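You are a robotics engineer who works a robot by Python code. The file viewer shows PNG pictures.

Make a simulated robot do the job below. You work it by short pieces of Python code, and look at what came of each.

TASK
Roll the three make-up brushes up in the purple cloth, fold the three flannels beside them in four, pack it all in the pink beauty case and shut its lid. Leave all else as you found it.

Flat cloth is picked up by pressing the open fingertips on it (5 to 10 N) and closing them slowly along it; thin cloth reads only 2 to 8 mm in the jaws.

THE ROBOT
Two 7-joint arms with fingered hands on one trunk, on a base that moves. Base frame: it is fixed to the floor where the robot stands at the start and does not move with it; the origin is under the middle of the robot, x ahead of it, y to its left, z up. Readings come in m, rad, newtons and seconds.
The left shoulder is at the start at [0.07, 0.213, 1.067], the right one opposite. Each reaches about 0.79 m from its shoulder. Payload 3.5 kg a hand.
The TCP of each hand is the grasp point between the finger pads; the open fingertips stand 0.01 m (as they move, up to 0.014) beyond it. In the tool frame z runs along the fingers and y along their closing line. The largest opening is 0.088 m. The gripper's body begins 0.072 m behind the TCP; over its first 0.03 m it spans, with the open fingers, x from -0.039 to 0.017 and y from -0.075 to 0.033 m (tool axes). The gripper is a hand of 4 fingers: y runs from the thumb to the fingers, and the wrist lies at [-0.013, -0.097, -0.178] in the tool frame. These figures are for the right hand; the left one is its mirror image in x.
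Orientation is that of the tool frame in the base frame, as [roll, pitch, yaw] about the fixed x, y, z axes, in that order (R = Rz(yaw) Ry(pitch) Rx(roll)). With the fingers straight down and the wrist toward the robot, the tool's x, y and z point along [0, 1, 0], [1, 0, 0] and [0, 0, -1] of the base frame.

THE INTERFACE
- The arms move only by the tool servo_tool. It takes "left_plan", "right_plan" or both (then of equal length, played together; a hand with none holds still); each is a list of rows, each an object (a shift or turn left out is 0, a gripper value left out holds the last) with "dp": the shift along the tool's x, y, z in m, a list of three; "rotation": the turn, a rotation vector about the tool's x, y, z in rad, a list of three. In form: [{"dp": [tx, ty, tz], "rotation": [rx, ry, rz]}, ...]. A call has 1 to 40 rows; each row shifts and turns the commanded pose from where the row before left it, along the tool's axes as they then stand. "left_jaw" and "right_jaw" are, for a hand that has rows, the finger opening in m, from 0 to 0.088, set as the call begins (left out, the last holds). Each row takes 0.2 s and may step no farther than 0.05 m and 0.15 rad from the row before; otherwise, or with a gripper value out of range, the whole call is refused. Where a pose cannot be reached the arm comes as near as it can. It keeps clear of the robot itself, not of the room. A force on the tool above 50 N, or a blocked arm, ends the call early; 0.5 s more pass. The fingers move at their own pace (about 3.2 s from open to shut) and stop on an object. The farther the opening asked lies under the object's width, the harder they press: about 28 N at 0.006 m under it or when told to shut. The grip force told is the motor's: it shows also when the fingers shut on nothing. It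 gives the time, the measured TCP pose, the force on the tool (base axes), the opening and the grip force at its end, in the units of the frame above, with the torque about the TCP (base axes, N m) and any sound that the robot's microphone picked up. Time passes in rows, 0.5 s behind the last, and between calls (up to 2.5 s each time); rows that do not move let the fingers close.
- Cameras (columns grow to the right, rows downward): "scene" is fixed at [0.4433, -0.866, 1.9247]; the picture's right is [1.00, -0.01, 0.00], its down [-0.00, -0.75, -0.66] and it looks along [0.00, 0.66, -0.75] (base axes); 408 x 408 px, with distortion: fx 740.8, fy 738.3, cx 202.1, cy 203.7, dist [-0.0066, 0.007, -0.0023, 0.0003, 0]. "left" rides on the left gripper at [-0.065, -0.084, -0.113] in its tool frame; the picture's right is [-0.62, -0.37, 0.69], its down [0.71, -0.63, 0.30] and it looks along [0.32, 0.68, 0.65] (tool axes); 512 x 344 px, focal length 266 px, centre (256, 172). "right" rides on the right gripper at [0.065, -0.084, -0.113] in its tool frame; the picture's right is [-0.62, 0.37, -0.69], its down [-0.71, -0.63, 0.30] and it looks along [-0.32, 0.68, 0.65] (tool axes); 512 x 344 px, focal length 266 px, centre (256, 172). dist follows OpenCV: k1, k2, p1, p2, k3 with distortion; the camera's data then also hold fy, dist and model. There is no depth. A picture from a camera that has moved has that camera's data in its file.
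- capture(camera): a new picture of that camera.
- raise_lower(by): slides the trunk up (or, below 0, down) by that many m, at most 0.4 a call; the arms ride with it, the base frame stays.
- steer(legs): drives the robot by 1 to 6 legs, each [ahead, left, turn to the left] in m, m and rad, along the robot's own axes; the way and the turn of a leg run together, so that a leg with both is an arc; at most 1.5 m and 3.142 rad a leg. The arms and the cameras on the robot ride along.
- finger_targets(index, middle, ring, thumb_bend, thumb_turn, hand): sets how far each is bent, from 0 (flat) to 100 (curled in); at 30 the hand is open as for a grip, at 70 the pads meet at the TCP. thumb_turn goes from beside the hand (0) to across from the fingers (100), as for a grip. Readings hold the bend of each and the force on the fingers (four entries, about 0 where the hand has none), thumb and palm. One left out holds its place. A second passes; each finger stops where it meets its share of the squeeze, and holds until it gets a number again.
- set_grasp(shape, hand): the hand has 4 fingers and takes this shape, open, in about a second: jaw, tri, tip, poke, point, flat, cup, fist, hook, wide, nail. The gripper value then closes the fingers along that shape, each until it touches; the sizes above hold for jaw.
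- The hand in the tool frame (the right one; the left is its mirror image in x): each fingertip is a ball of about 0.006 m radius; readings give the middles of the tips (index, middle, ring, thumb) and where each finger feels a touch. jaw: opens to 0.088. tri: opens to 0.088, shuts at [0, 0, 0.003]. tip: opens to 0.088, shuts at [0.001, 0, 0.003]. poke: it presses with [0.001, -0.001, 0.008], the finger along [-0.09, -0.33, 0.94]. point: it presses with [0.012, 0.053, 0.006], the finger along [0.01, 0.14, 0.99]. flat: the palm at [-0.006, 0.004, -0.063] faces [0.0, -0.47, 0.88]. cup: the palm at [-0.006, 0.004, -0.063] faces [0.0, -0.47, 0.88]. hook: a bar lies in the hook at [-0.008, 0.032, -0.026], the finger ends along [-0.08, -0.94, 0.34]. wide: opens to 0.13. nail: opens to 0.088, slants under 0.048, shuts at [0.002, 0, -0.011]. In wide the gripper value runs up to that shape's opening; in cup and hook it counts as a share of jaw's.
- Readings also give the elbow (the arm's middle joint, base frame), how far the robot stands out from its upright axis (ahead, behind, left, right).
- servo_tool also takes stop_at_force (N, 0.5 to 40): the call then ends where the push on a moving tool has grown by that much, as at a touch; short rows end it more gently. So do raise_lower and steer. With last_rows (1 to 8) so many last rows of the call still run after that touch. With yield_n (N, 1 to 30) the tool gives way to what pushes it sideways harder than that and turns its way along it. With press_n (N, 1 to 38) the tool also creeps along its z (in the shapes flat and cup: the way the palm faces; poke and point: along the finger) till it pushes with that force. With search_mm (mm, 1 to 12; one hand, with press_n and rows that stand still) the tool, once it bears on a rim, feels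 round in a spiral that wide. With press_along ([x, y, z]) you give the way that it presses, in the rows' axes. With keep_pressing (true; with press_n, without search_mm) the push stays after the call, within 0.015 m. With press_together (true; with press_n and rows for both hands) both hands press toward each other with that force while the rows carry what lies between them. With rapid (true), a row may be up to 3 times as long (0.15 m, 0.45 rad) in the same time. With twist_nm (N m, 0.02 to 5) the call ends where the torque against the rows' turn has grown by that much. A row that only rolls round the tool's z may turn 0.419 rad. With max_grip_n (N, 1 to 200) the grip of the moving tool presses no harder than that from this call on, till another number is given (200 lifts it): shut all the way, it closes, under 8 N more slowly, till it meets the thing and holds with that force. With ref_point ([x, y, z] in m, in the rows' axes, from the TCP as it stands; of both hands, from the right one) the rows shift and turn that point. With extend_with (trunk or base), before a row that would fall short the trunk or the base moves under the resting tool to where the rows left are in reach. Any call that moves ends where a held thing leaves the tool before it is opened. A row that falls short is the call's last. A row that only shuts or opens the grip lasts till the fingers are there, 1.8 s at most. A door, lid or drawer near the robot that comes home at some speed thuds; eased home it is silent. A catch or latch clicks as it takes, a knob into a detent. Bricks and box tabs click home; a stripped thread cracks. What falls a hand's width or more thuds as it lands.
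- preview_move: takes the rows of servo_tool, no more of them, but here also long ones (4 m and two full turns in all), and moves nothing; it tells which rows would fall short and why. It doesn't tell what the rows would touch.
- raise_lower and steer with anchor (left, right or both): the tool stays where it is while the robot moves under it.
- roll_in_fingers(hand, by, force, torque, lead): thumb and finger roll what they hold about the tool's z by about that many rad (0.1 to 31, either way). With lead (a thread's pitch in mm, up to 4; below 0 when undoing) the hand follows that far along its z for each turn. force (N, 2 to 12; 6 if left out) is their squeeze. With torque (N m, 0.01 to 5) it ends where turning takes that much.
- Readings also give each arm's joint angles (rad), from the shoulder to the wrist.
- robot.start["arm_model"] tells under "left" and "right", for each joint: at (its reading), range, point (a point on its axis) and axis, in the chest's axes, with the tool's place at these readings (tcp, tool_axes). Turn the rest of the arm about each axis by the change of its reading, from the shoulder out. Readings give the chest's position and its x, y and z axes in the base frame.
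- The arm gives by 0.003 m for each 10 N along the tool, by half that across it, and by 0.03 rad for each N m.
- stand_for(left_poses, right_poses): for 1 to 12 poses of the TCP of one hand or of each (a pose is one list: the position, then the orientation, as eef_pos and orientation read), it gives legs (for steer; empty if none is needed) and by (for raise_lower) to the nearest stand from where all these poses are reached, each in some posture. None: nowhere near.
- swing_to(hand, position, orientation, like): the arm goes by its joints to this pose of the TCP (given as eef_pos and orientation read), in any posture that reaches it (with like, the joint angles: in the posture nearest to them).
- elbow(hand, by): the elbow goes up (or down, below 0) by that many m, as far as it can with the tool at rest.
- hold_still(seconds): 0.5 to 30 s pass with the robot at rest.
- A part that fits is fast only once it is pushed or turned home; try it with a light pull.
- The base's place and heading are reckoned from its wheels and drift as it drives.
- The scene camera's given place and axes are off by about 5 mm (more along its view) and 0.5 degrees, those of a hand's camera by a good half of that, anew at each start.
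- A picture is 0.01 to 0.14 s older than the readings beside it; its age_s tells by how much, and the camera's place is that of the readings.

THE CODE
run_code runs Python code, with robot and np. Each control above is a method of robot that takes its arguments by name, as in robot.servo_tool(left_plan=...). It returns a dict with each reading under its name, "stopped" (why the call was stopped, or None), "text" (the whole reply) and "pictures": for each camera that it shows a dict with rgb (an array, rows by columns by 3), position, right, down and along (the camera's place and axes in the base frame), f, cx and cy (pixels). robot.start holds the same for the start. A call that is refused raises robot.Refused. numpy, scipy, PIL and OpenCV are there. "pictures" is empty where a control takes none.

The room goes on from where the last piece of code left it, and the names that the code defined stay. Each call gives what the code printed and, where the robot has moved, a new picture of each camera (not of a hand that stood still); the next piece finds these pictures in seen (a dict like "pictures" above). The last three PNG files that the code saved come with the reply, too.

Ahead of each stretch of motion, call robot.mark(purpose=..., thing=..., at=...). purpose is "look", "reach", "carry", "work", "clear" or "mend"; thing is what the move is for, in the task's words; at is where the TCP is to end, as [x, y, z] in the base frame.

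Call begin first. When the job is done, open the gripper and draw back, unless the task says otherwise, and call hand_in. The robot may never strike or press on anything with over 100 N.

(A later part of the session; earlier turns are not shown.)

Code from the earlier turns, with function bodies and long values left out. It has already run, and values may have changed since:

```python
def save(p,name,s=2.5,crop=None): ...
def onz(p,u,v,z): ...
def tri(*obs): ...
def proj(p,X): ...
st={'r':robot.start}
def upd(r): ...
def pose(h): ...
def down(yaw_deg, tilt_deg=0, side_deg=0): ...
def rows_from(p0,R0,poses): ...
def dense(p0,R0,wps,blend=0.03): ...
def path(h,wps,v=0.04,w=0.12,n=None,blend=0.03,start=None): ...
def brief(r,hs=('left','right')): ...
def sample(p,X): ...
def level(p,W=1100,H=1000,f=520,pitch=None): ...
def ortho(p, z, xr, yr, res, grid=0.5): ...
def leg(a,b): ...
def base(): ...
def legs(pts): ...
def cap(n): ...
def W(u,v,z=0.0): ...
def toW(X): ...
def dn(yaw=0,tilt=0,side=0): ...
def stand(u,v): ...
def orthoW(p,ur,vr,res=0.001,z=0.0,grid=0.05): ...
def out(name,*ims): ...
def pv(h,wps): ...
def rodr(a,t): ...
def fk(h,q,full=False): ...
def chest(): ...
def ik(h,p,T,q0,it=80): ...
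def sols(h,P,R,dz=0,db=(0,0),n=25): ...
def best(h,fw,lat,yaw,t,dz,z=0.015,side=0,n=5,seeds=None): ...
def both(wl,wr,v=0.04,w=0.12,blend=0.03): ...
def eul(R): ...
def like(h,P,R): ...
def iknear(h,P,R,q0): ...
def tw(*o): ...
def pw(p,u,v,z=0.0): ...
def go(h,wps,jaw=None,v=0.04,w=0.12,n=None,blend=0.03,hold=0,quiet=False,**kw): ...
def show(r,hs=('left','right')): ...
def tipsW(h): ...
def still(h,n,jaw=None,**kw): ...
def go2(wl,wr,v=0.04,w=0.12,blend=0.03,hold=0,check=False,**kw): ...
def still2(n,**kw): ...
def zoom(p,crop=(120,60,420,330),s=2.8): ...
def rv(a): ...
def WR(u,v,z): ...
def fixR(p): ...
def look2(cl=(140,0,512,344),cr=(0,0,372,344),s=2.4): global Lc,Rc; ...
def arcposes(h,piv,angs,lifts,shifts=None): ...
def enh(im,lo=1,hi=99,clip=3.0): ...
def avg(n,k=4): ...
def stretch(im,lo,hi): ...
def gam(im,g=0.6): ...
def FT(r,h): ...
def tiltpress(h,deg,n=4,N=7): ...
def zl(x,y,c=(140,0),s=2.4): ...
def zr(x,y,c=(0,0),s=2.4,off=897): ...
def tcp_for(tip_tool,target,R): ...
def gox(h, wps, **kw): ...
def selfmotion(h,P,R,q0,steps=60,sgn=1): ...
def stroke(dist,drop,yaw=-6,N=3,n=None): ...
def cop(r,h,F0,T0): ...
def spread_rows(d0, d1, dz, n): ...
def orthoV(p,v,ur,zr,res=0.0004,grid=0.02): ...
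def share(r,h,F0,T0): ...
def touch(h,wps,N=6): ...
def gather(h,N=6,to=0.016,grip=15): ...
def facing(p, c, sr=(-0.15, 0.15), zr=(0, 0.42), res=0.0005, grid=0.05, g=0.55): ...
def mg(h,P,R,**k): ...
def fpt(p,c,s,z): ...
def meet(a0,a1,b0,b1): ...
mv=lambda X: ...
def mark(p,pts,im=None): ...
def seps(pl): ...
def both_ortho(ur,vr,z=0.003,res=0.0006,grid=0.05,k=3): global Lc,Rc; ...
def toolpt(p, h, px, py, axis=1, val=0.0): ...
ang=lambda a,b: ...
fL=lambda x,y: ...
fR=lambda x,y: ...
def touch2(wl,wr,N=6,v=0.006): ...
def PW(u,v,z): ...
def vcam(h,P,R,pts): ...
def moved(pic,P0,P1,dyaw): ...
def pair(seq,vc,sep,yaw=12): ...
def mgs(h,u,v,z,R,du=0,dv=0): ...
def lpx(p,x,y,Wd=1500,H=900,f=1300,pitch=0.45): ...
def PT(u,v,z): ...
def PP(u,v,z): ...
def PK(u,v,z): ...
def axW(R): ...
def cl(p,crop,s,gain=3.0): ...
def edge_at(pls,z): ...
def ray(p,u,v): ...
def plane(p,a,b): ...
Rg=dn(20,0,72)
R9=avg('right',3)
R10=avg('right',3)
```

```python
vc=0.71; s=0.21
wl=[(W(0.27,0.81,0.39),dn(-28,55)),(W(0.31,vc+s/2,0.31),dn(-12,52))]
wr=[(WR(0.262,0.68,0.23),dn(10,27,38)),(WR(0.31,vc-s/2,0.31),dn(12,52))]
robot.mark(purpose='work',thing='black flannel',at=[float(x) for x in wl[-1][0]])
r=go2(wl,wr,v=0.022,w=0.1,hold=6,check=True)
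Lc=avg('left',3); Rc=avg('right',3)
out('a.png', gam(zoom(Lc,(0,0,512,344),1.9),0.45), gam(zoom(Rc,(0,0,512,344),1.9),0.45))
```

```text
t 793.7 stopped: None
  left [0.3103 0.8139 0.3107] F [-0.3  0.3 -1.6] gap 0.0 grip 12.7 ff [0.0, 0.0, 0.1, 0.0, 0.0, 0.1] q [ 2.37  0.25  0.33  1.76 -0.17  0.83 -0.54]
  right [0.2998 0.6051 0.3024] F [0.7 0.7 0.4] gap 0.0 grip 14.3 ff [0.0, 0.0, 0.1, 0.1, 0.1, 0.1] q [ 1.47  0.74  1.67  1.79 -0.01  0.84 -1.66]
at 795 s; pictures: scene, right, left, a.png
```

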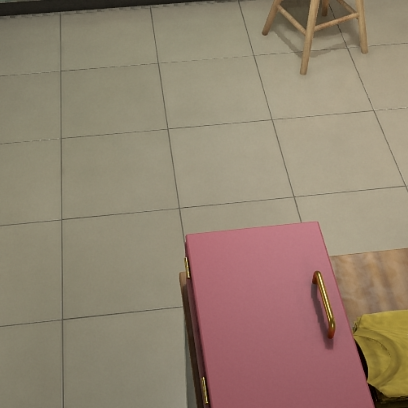

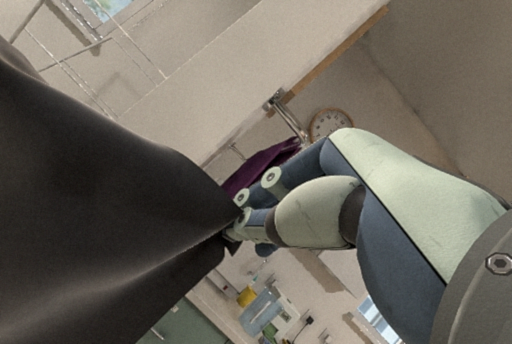

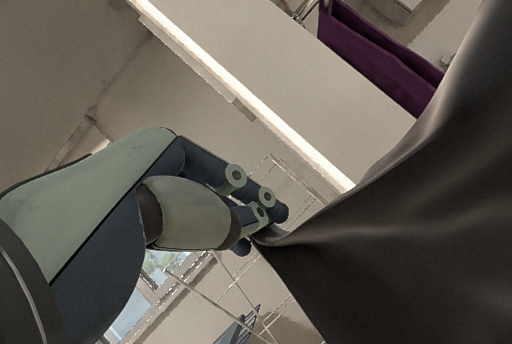

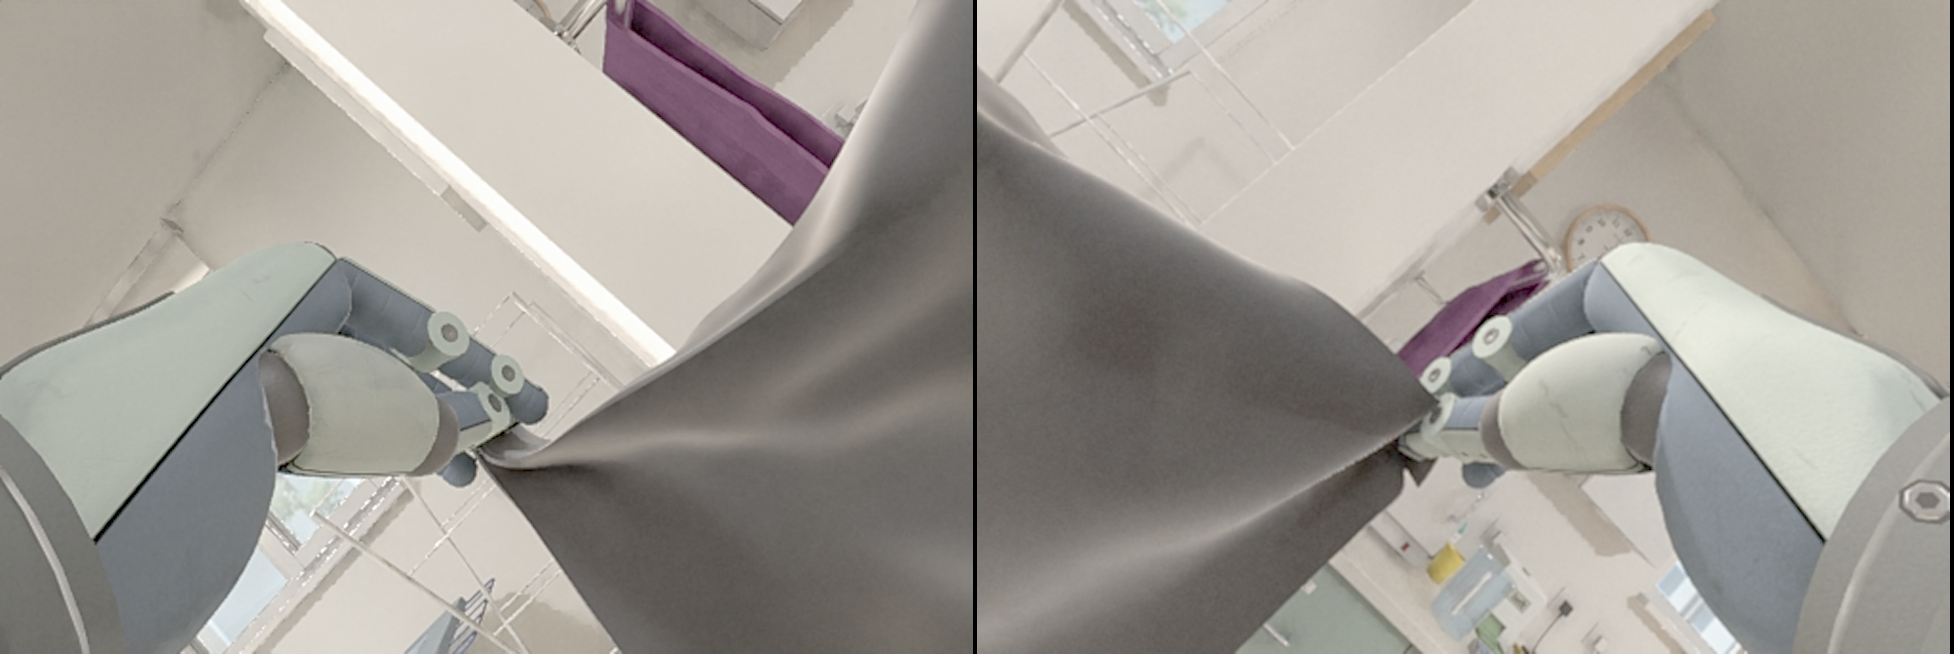

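```python
s=0.25
wl=[(W(0.31,vc+s/2,0.31),dn(-12,52))]; wr=[(WR(0.31,vc-s/2,0.31),dn(12,52))]
r=go2(wl,wr,v=0.002,w=0.1,stop_at_force=1.3)
print('sep',toW(pose('left')[0])[1]-toW(pose('right')[0])[1])
Lc=avg('left',3); Rc=avg('right',3)
out('a.png', gam(zoom(Lc,(0,0,512,344),1.9),0.45), gam(zoom(Rc,(0,0,512,344),1.9),0.45))
```

```text
t 797.2 stopped: stopped in row 9 (right hand): the force on the tool changed by as much as was asked; the commanded pose now lies on the row's line, as far along as the tool got
  left [0.31   0.8246 0.3106] F [-0.2 -0.5 -1.6] gap 0.0 grip 13.0 ff [0.0, 0.0, 0.1, 0.0, 0.1, 0.0] q [ 2.38  0.27  0.3   1.76 -0.22  0.82 -0.56]
  right [0.3006 0.5942 0.3031] F [0.8 1.3 0.1] gap 0.0 grip 13.4 ff [0.0, 0.0, 0.1, 0.0, 0.0, 0.0] q [ 1.47  0.76  1.66  1.8  -0.01  0.82 -1.65]
sep 0.230345278269796
at 798 s; pictures: scene, right, left, a.png
```

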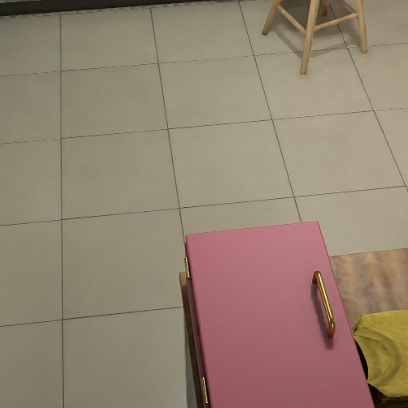

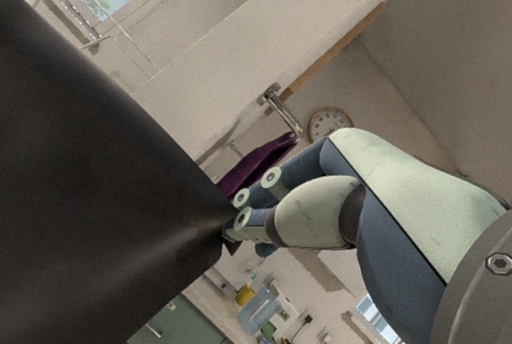

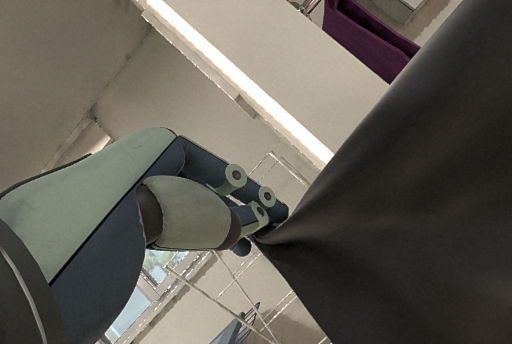

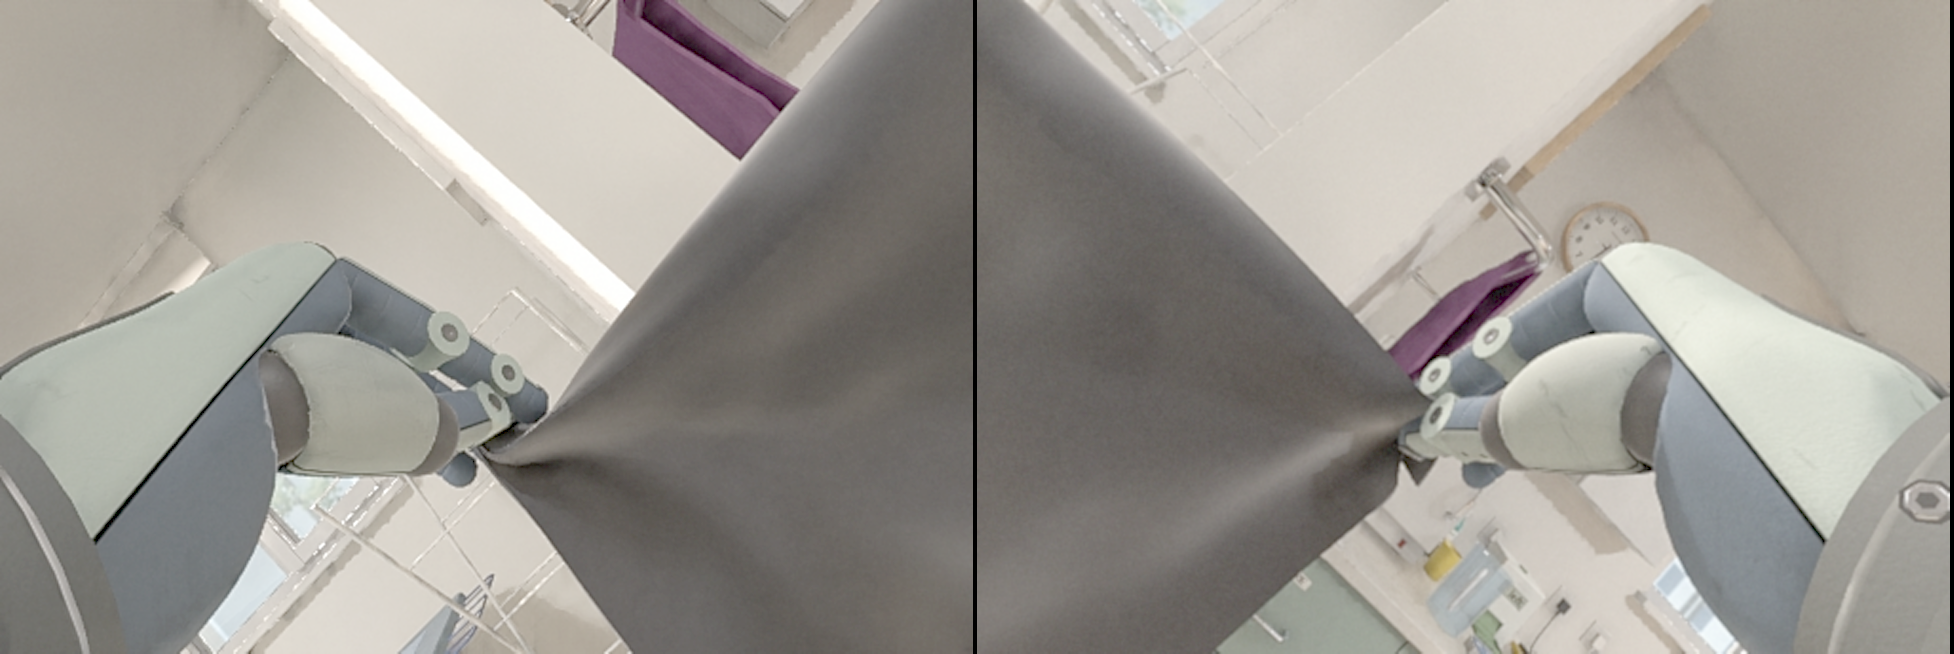

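```python
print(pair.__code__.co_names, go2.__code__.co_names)
seq=[(0.265,0.25,48),(0.173,0.18,37),(0.091,0.125,22),(0.138,0.098,10),(0.178,0.055,0)]
for u,z,t in seq:
    print(u,z,t,mg('left',W(u,vc+0.1135,z),dn(-12,t))[0],mg('right',WR(u,vc-0.1135,z),dn(12,t))[0])
```

```text
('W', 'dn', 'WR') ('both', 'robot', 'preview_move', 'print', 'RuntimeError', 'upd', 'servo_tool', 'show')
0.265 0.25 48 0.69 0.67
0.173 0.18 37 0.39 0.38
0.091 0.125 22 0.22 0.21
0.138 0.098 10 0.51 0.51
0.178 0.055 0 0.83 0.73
at 798 s; pictures: none, as the robot has not moved
```

```python
sep=0.227
wl,wr=pair(seq,vc,sep)
robot.mark(purpose='work',thing='black flannel',at=[float(x) for x in W(0.22,vc+sep/2,0.014)])
r=go2(wl,wr,v=0.02,w=0.1,hold=3,check=True)
Lc=avg('left',3); Rc=avg('right',3)
out('a.png', gam(zoom(Lc,(0,0,512,344),1.9),0.45), gam(zoom(Rc,(0,0,512,344),1.9),0.45))
out('b.png', gam(orthoW(Lc,(0.05,0.36),(0.54,0.92),0.0005,0.003,0.05),0.5), gam(orthoW(Rc,(0.05,0.36),(0.5,0.88),0.0005,0.003,0.05),0.5))
```

```text
t 802.4 stopped: None
  left [0.1779 0.8238 0.0549] F [-0.6 -0.5 -0.8] gap 0.0 grip 13.1 ff [0.0, 0.0, 0.1, 0.0, 0.0, 0.0] q [ 2.15  0.14  0.34  1.82  0.22  0.3  -0.26]
  right [0.1705 0.5968 0.0469] F [0.8 0.6 0. ] gap 0.0 grip 13.9 ff [0.0, 0.1, 0.0, 0.0, 0.0, 0.1] q [ 1.27  0.61  1.78  1.74  1.12  0.7  -0.92]
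at 802 s; pictures: scene, right, left, a.png, b.png
```

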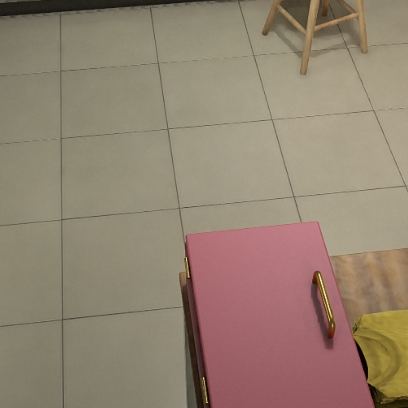

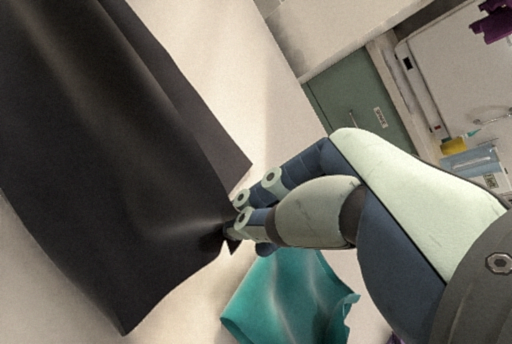

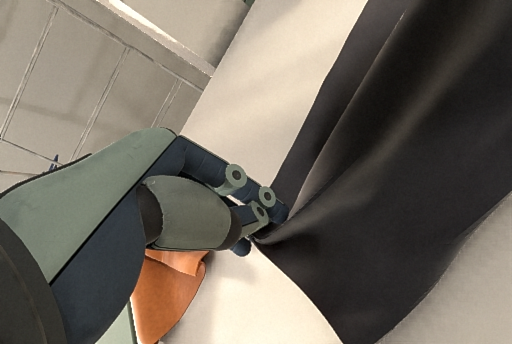

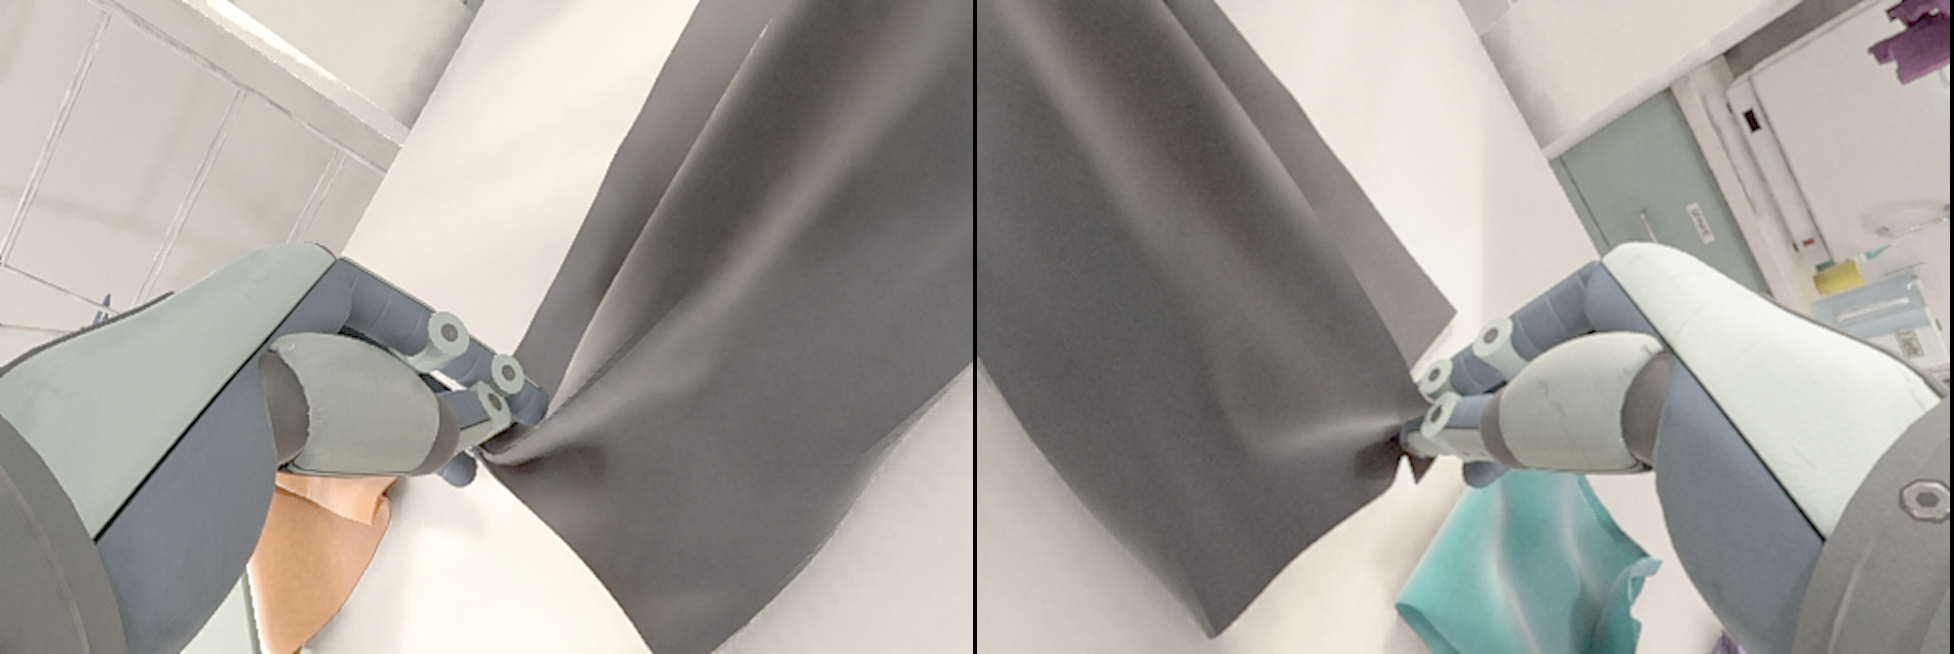

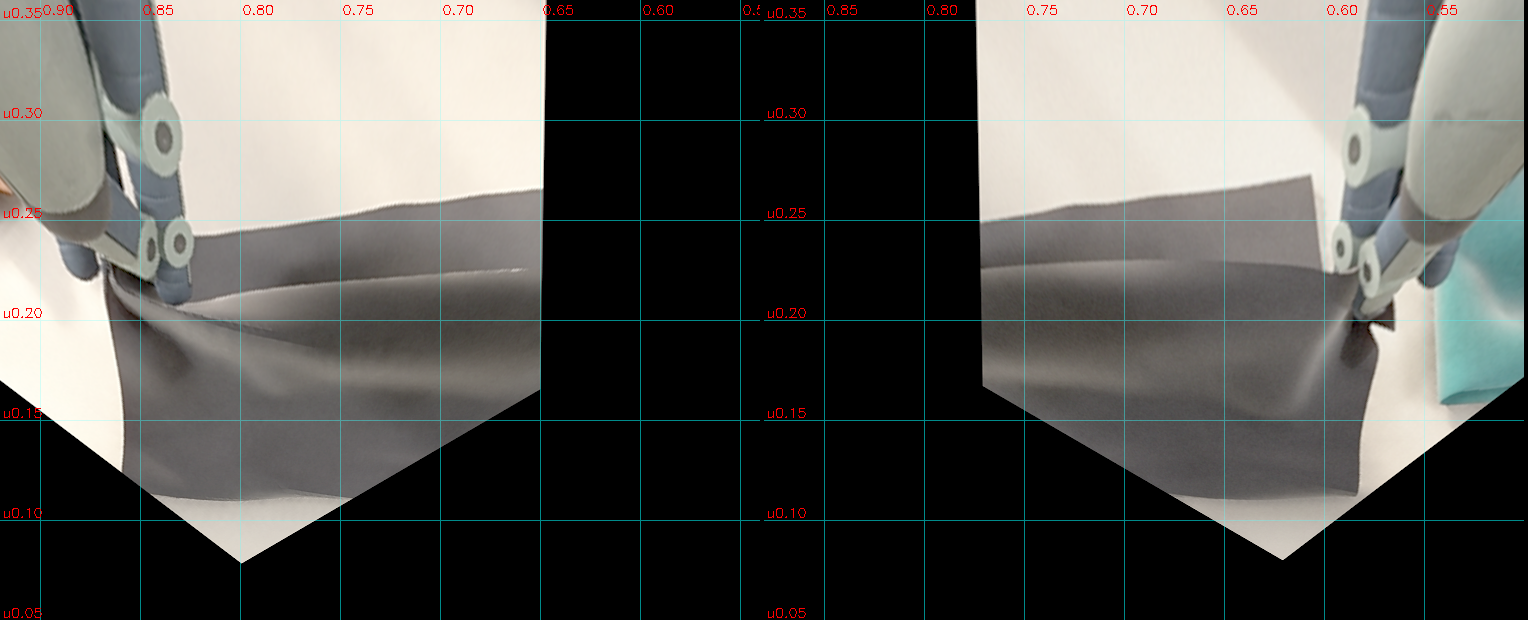

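```python
for t in (0,-10,-15,-20):
    print(t,mg('left',W(0.229,0.846,0.016),dn(-6,t))[0],mg('right',WR(0.26,0.62,0.016),dn(14,t))[0])
```

```text
0 0.83 0.7
-10 0.71 0.54
-15 0.67 0.48
-20 0.57 0.34
at 802 s; pictures: none, as the robot has not moved
```

```python
wl=[(W(0.212,0.838,0.04),dn(-8,-9)),(W(0.229,0.845,0.017),dn(-6,-15))]
wr=[(WR(0.236,0.612,0.04),dn(13,-9)),(WR(0.26,0.62,0.017),dn(14,-15))]
r=go2(wl,wr,v=0.014,w=0.08,hold=2,check=True)
Lc=avg('left',3); Rc=avg('right',3)
out('a.png', gam(zoom(Lc,(0,0,512,344),1.9),0.45), gam(zoom(Rc,(0,0,512,344),1.9),0.45))
out('b.png', gam(orthoW(Lc,(0.05,0.36),(0.54,0.92),0.0005,0.005,0.05),0.5), gam(orthoW(Rc,(0.05,0.36),(0.5,0.88),0.0005,0.005,0.05),0.5))
```

```text
t 805.5 stopped: None
  left [0.2301 0.845  0.0163] F [-0.6 -0.5 -0.8] gap 0.0 grip 13.1 ff [0.1, 0.0, 0.1, 0.0, 0.0, 0.1] q [ 1.92  0.06  0.32  1.28  0.3  -0.25 -0.24]
  right [0.2506 0.6193 0.0091] F [0.4 0.3 0. ] gap 0.0 grip 13.9 ff [0.1, 0.0, 0.0, 0.0, 0.1, 0.1] q [ 1.39  0.15  1.68  0.74  1.11  0.3  -1.34]
at 805 s; pictures: scene, right, left, a.png, b.png
```

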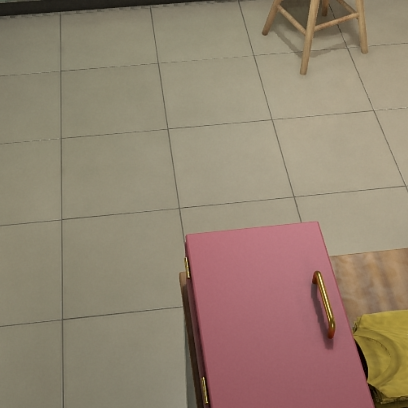

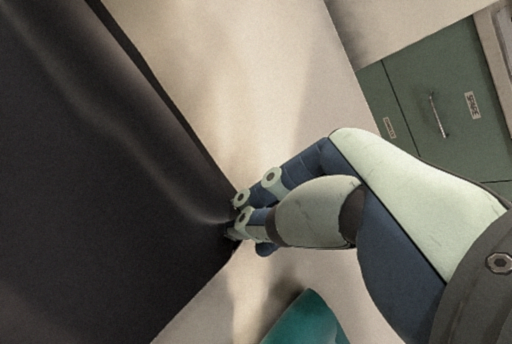

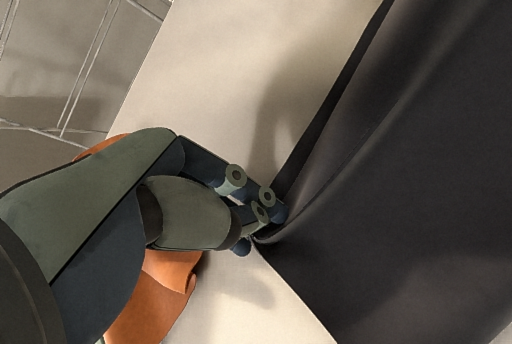

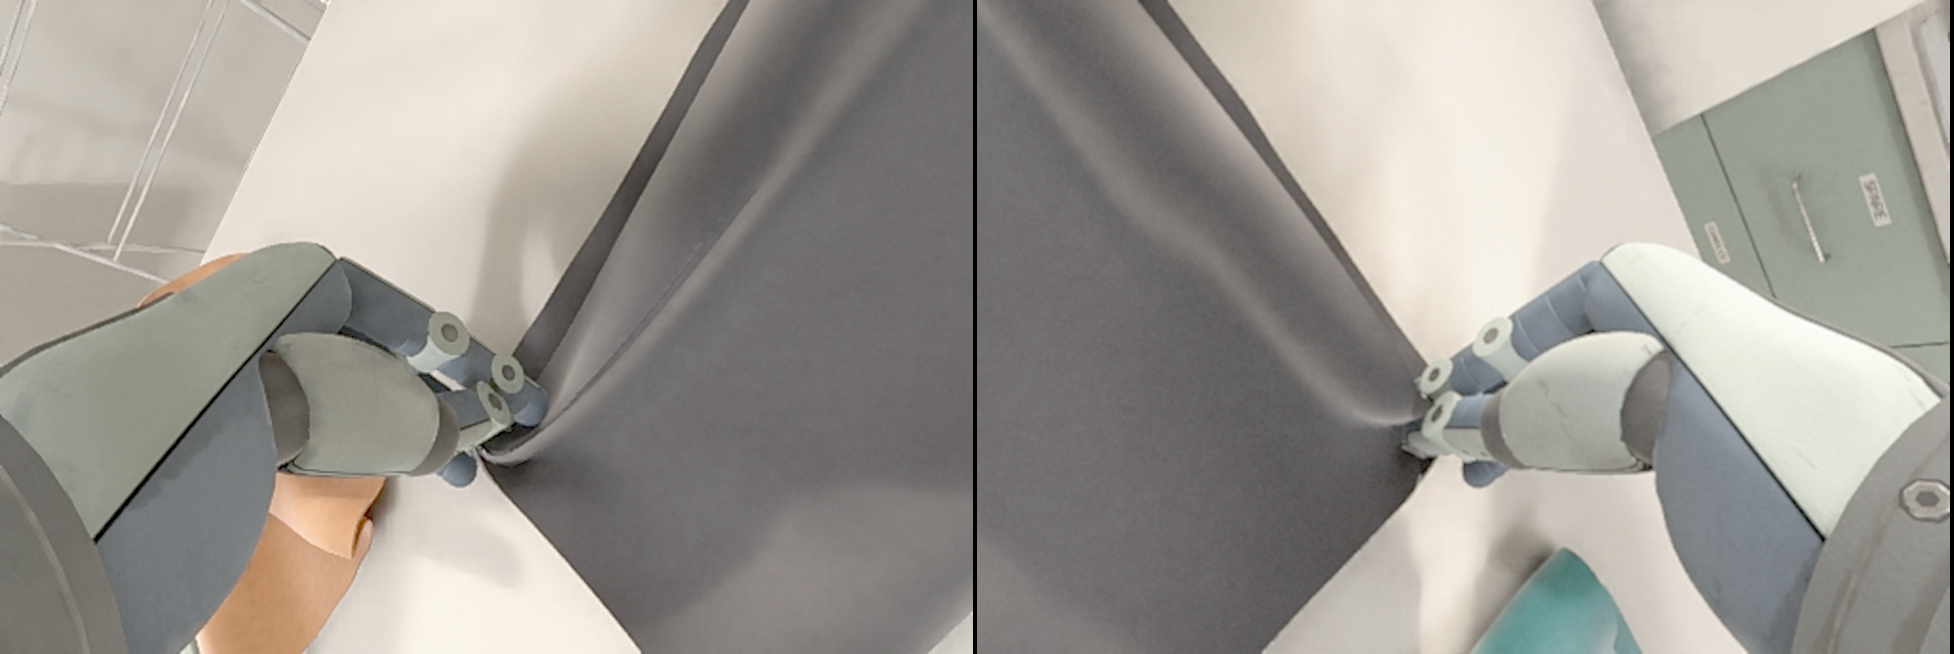

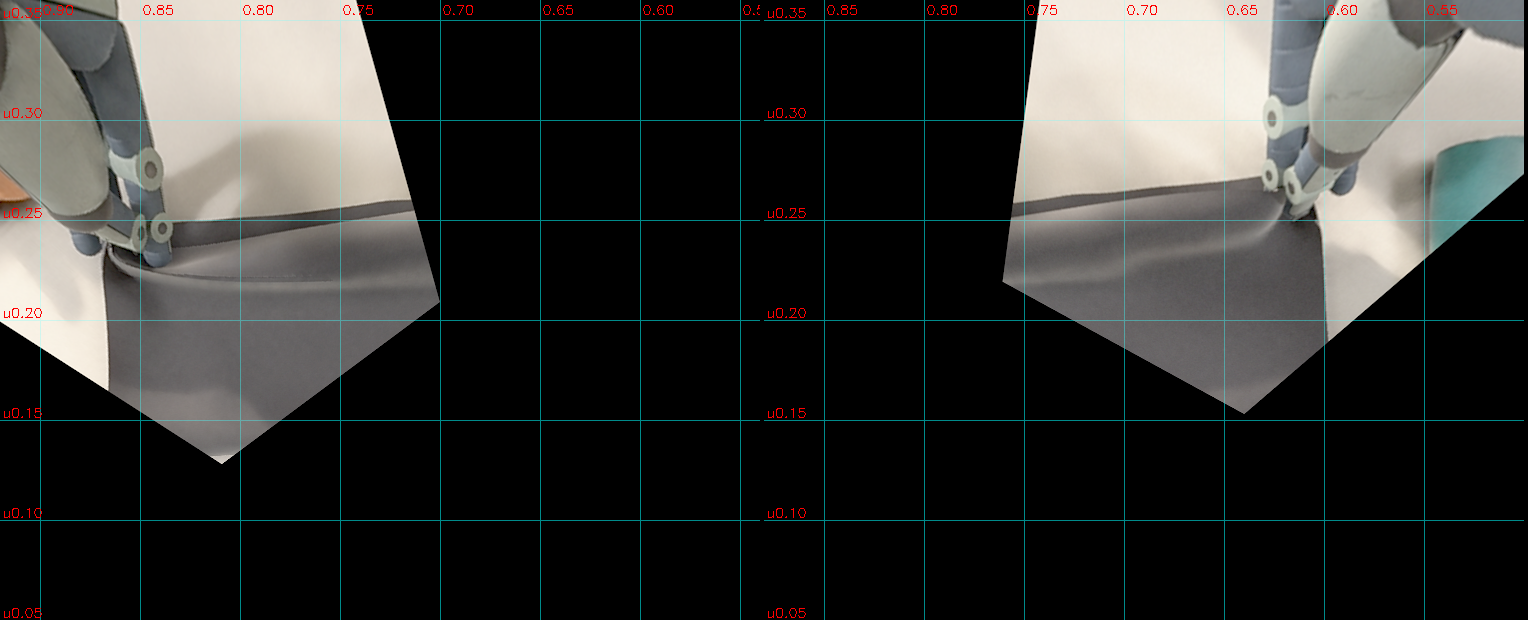

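```python
robot.mark(purpose='clear',thing='black flannel',at=[float(x) for x in W(0.18,0.86,0.09)])
wl=[(W(0.241,0.846,0.018),dn(-6,-13))]; wr=[(WR(0.268,0.621,0.018),dn(14,-13))]
r=go2(wl,wr,v=0.003,w=0.05,hold=2,left_jaw=0.024,right_jaw=0.024)
wl=[(W(0.243,0.85,0.05),dn(-10,-8)),(W(0.20,0.865,0.11),dn(-50,0))]
wr=[(WR(0.27,0.617,0.05),dn(14,-6)),(WR(0.22,0.53,0.16),dn(10,5))]
r=go2(wl,wr,v=0.025,w=0.12,hold=2,check=True)
Lc=avg('left',3); Rc=avg('right',3)
out('a.png', gam(zoom(Lc,(0,0,512,344),1.9),0.45), gam(zoom(Rc,(0,0,512,344),1.9),0.45))
out('b.png', gam(orthoW(Lc,(0.05,0.36),(0.54,0.92),0.0005,0.005,0.05),0.5), gam(orthoW(Rc,(0.05,0.36),(0.5,0.92),0.0005,0.005,0.05),0.5))
```

```text
t 807.1 stopped: None
  left [0.2408 0.8459 0.0178] F [-0.5 -0.  -1.1] gap 0.0262 grip 0.0 ff [0.0, 0.0, 0.0, 0.0, 0.0, 0.0] q [ 1.92  0.06  0.32  1.26  0.28 -0.23 -0.24]
  right [0.2594 0.6208 0.0098] F [ 0.3 -0.   0.3] gap 0.0262 grip 0.1 ff [0.0, 0.0, 0.1, 0.1, 0.1, 0.0] q [ 1.39  0.14  1.67  0.71  1.07  0.29 -1.36]
t 810.2 stopped: None
  left [0.1993 0.8649 0.1102] F [-0.1 -0.1 -1. ] gap 0.0262 grip 0.0 ff [0.0, 0.0, 0.0, 0.0, 0.0, 0.0] q [ 2.21  0.34  0.18  1.6  -0.23 -0.28 -0.99]
  right [0.2095 0.5306 0.1529] F [0.6 0.2 0.2] gap 0.0262 grip 0.0 ff [0.0, 0.0, 0.1, 0.0, 0.1, 0.0] q [ 1.44  0.75  1.9   1.73  1.24  0.55 -0.96]
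at 810 s; pictures: scene, right, left, a.png, b.png
```

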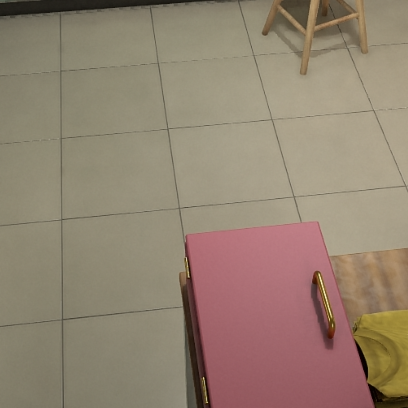

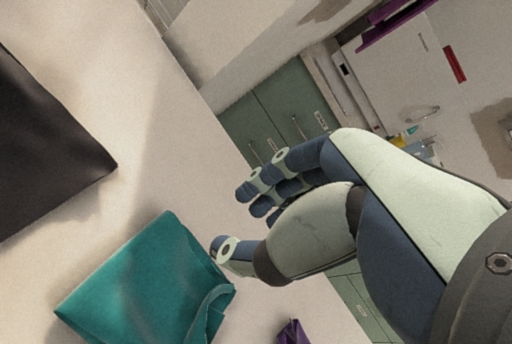

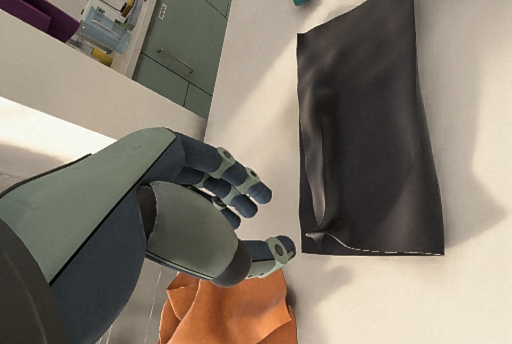

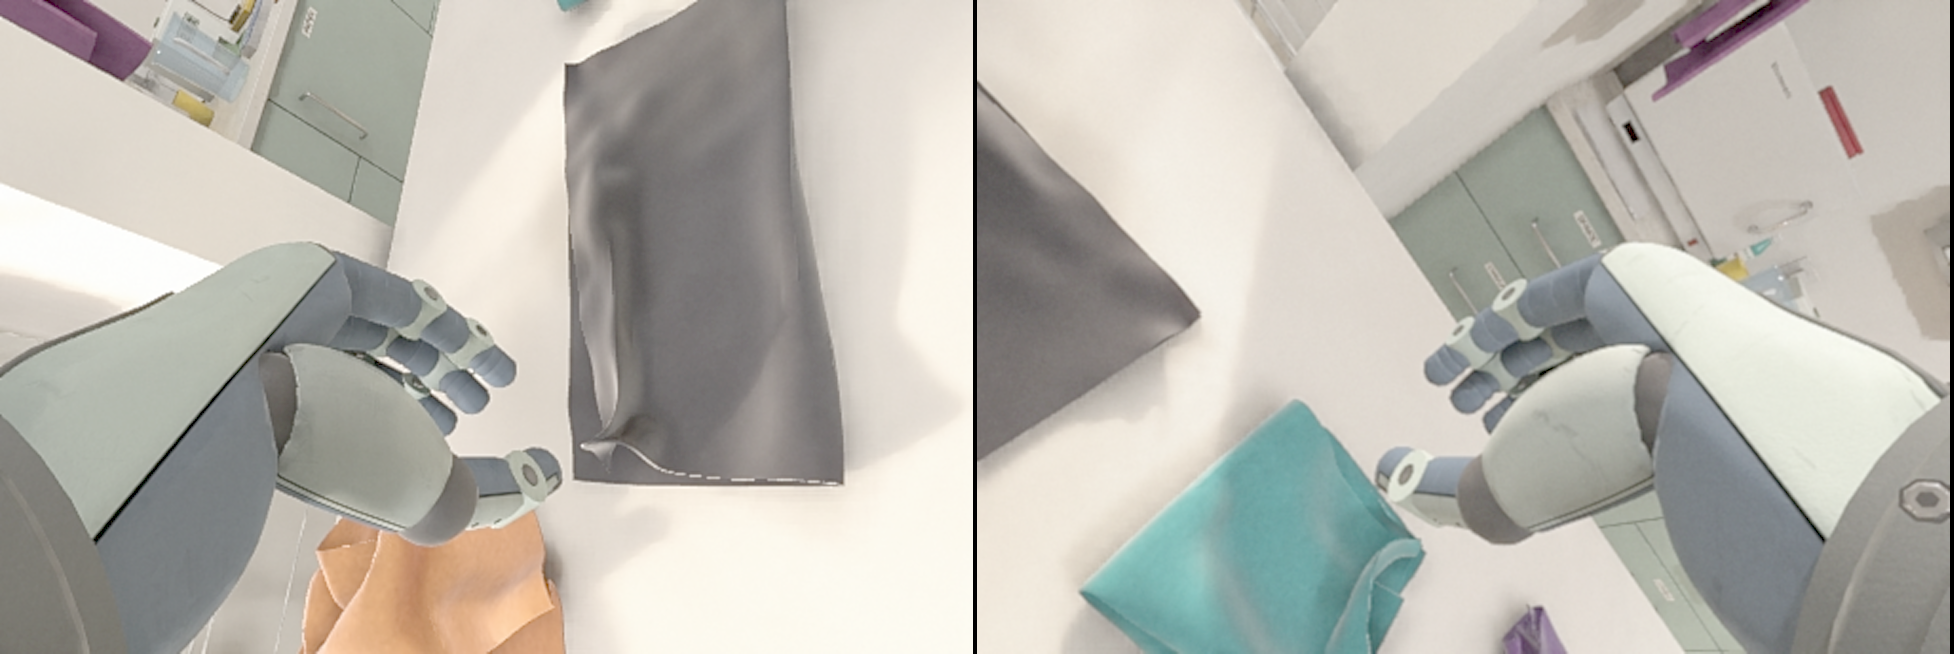

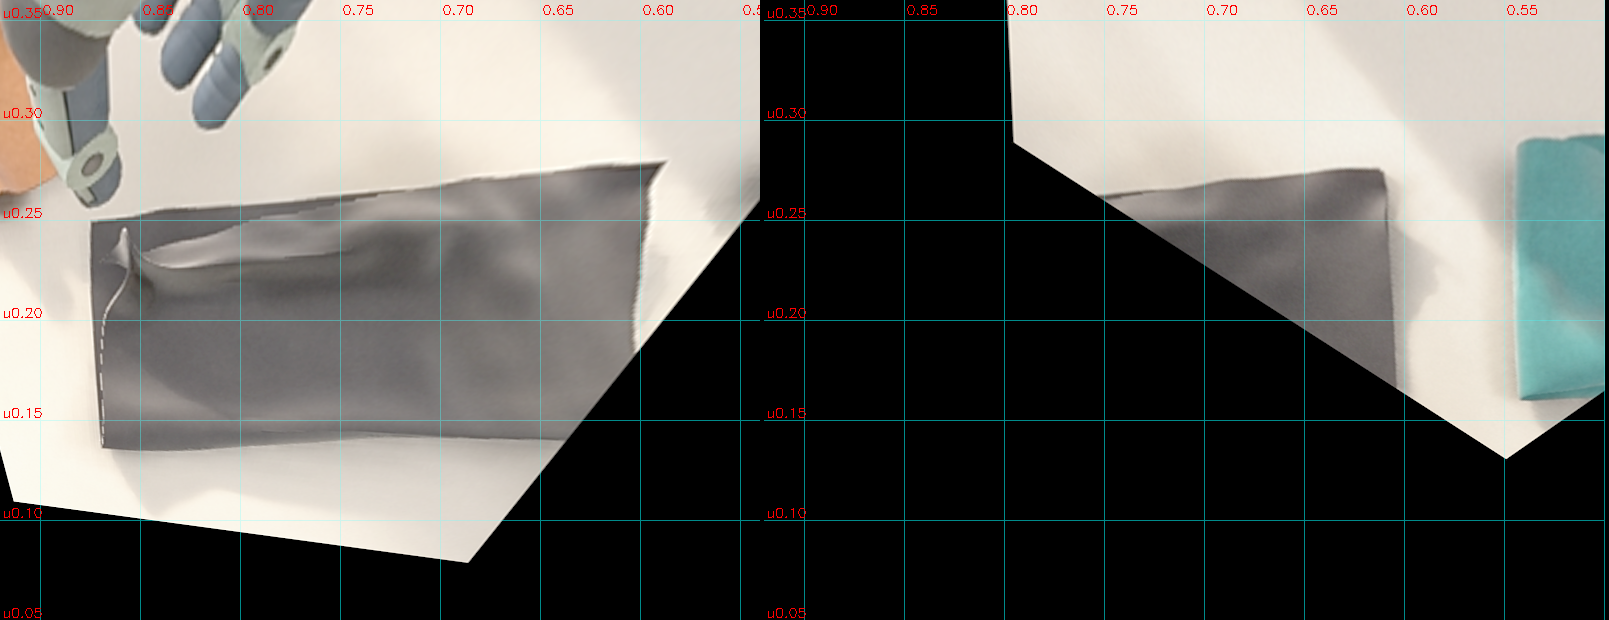

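```python
Rf=dn(-86,0.3)
print(mg('right',WR(0.25,0.46,0.15),dn(55,5))[0], mg('left',W(0.205,0.632,0.025),dn(-86,-19))[0], mg('left',W(0.205,0.632,0.025),dn(-80,-15))[0])
robot.mark(purpose='reach',thing='black flannel',at=[float(x) for x in W(0.188,0.846,0.012)])
wl=[(W(0.188,0.846,0.03),Rf)]; wr=[(WR(0.25,0.46,0.15),dn(55,5))]
r=go2(wl,wr,v=0.025,w=0.12,check=True)
r=touch('left',[(W(0.188,0.846,0.004),Rf)],7)
print(tipsW('left'))
Lc=avg('left',3); Rc=avg('right',3)
out('a.png', gam(zoom(Lc,(120,100,420,344),3),0.45), gam(zoom(Rc,(0,0,300,244),3),0.45))
```

```text
0.93 0.02 0.07
t 812.5 stopped: None
  left [0.1878 0.8461 0.0292] F [-0.3  0.1 -0.8] gap 0.0262 grip 0.1 ff [0.0, 0.1, 0.0, 0.0, 0.0, 0.0] q [ 1.86  0.27  0.18  1.19 -0.51 -0.68 -1.38]
  right [0.2415 0.4596 0.1427] F [0.2 0.5 0.3] gap 0.0262 grip 0.1 ff [0.1, 0.0, 0.0, 0.1, 0.1, 0.0] q [ 1.53  0.76  1.79  1.07  1.12 -0.32 -2.15]
left finger share 0.39 [-1.1 -0.6  9.4] z [0.0061 0.0059 0.0081 0.0073]
[[0.1848 0.8358 0.0061]
 [0.1978 0.8339 0.0059]
 [0.2117 0.8388 0.0081]
 [0.1874 0.852  0.0073]]
at 816 s; pictures: scene, right, left, a.png
```

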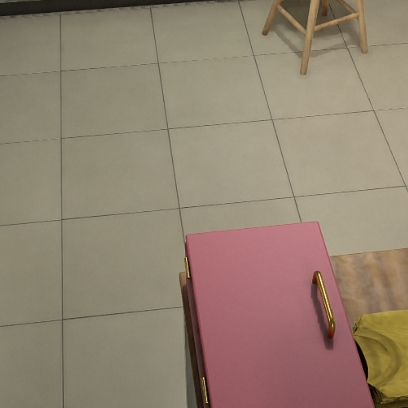

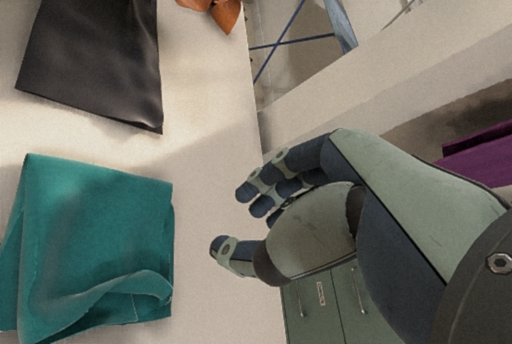

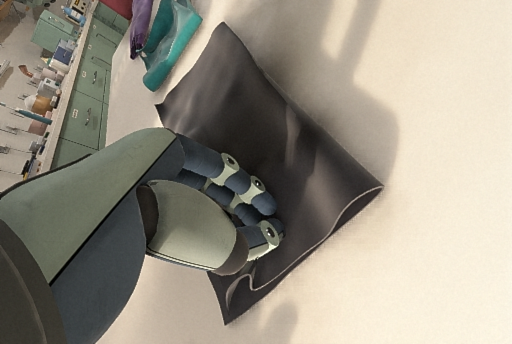

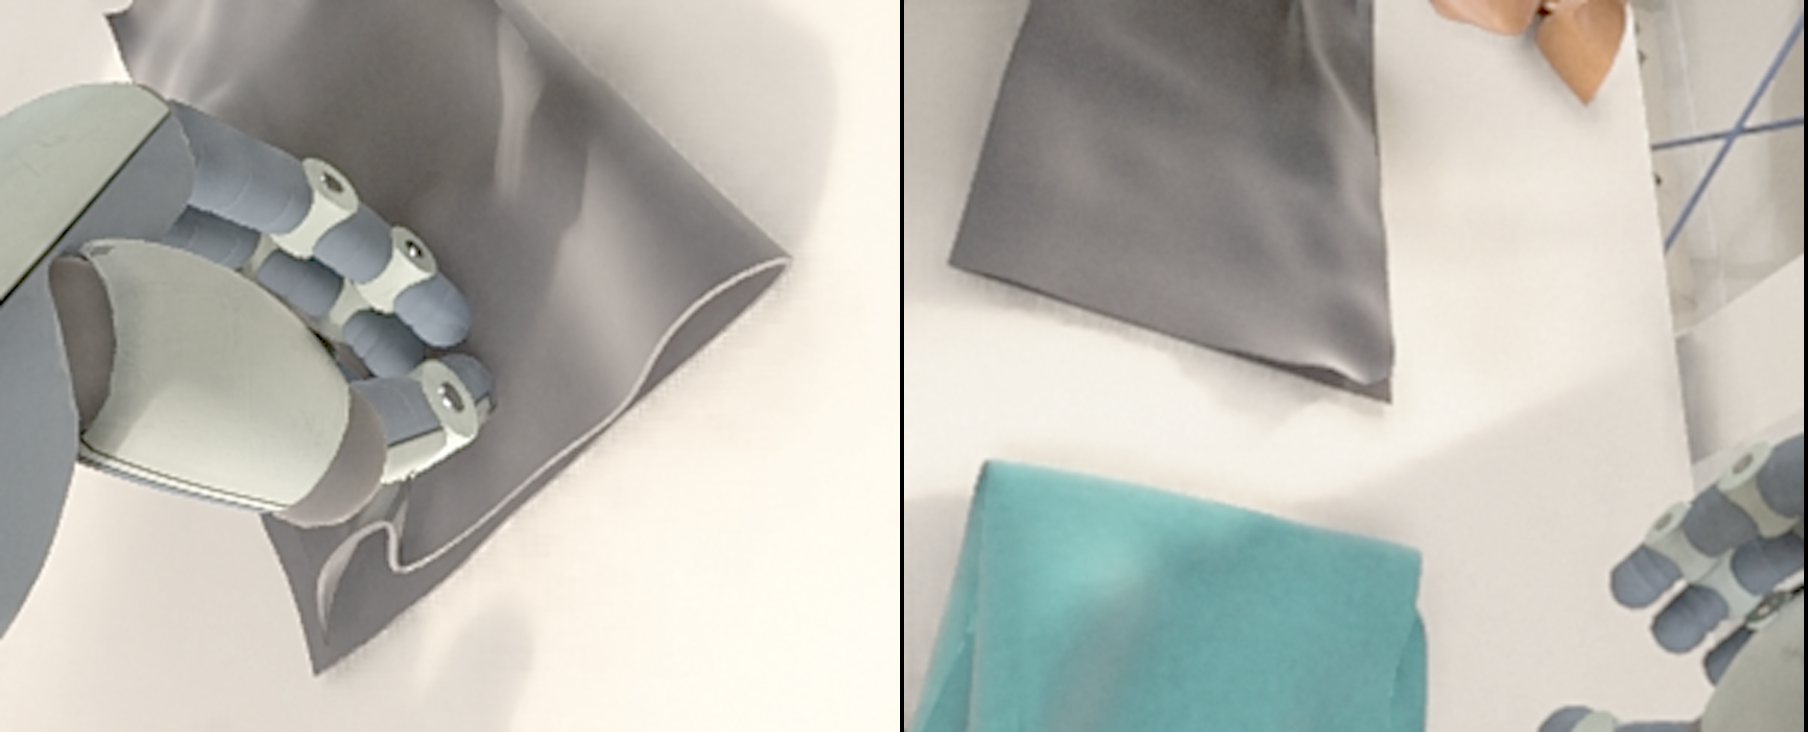

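```python
show(st['r'])
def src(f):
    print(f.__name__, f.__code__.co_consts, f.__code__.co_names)
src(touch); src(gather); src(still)
print(st['r']['text'][:1800])
```

```text
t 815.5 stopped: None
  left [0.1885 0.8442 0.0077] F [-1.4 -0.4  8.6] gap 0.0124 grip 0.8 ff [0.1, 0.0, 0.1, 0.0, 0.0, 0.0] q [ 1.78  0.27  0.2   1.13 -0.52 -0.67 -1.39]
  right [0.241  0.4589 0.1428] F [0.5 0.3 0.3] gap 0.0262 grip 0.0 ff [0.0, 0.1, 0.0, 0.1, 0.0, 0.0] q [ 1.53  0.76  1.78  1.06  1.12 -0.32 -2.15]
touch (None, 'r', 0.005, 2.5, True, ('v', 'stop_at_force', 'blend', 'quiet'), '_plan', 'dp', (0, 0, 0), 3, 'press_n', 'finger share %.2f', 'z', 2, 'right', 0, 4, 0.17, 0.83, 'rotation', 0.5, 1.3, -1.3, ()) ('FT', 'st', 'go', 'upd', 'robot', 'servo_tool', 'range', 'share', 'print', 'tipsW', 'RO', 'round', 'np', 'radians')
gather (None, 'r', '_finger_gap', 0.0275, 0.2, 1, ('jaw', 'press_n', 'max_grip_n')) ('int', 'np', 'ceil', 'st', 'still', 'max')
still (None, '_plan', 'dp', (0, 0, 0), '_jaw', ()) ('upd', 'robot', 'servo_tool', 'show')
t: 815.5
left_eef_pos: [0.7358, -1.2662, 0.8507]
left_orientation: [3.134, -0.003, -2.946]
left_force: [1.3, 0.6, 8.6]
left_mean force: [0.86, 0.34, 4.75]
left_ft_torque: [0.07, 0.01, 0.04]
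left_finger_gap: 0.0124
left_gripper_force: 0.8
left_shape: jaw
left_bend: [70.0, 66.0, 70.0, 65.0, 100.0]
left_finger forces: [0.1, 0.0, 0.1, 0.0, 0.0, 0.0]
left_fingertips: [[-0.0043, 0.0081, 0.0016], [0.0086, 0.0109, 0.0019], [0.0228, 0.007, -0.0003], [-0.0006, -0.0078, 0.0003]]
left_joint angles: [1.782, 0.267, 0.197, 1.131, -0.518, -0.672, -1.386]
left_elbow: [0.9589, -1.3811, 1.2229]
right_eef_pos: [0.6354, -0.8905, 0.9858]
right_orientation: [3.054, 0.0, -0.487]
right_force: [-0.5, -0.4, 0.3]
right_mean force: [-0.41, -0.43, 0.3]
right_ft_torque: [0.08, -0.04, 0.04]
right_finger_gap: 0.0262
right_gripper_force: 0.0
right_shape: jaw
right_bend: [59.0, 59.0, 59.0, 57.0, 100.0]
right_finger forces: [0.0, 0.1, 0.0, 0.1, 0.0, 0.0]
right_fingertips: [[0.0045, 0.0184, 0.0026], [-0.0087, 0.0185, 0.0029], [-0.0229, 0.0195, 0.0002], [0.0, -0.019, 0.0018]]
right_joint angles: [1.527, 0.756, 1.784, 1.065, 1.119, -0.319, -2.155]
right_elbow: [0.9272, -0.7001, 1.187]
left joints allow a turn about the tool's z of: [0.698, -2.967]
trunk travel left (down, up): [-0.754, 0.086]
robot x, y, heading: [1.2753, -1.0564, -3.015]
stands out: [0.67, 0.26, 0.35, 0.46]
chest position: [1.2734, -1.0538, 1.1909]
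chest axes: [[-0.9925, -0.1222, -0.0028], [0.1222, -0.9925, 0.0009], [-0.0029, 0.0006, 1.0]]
at 816 s; pictures: none, as the robot has not moved
```

```python
Lc=avg('left',8)
out('a.png', cl(Lc,(215,170,345,290),7,2.6), gam(orthoW(Lc,(0.1,0.3),(0.76,0.92),0.00025,0.003,0.02),0.5))
```

```text
at 816 s; pictures: a.png
```

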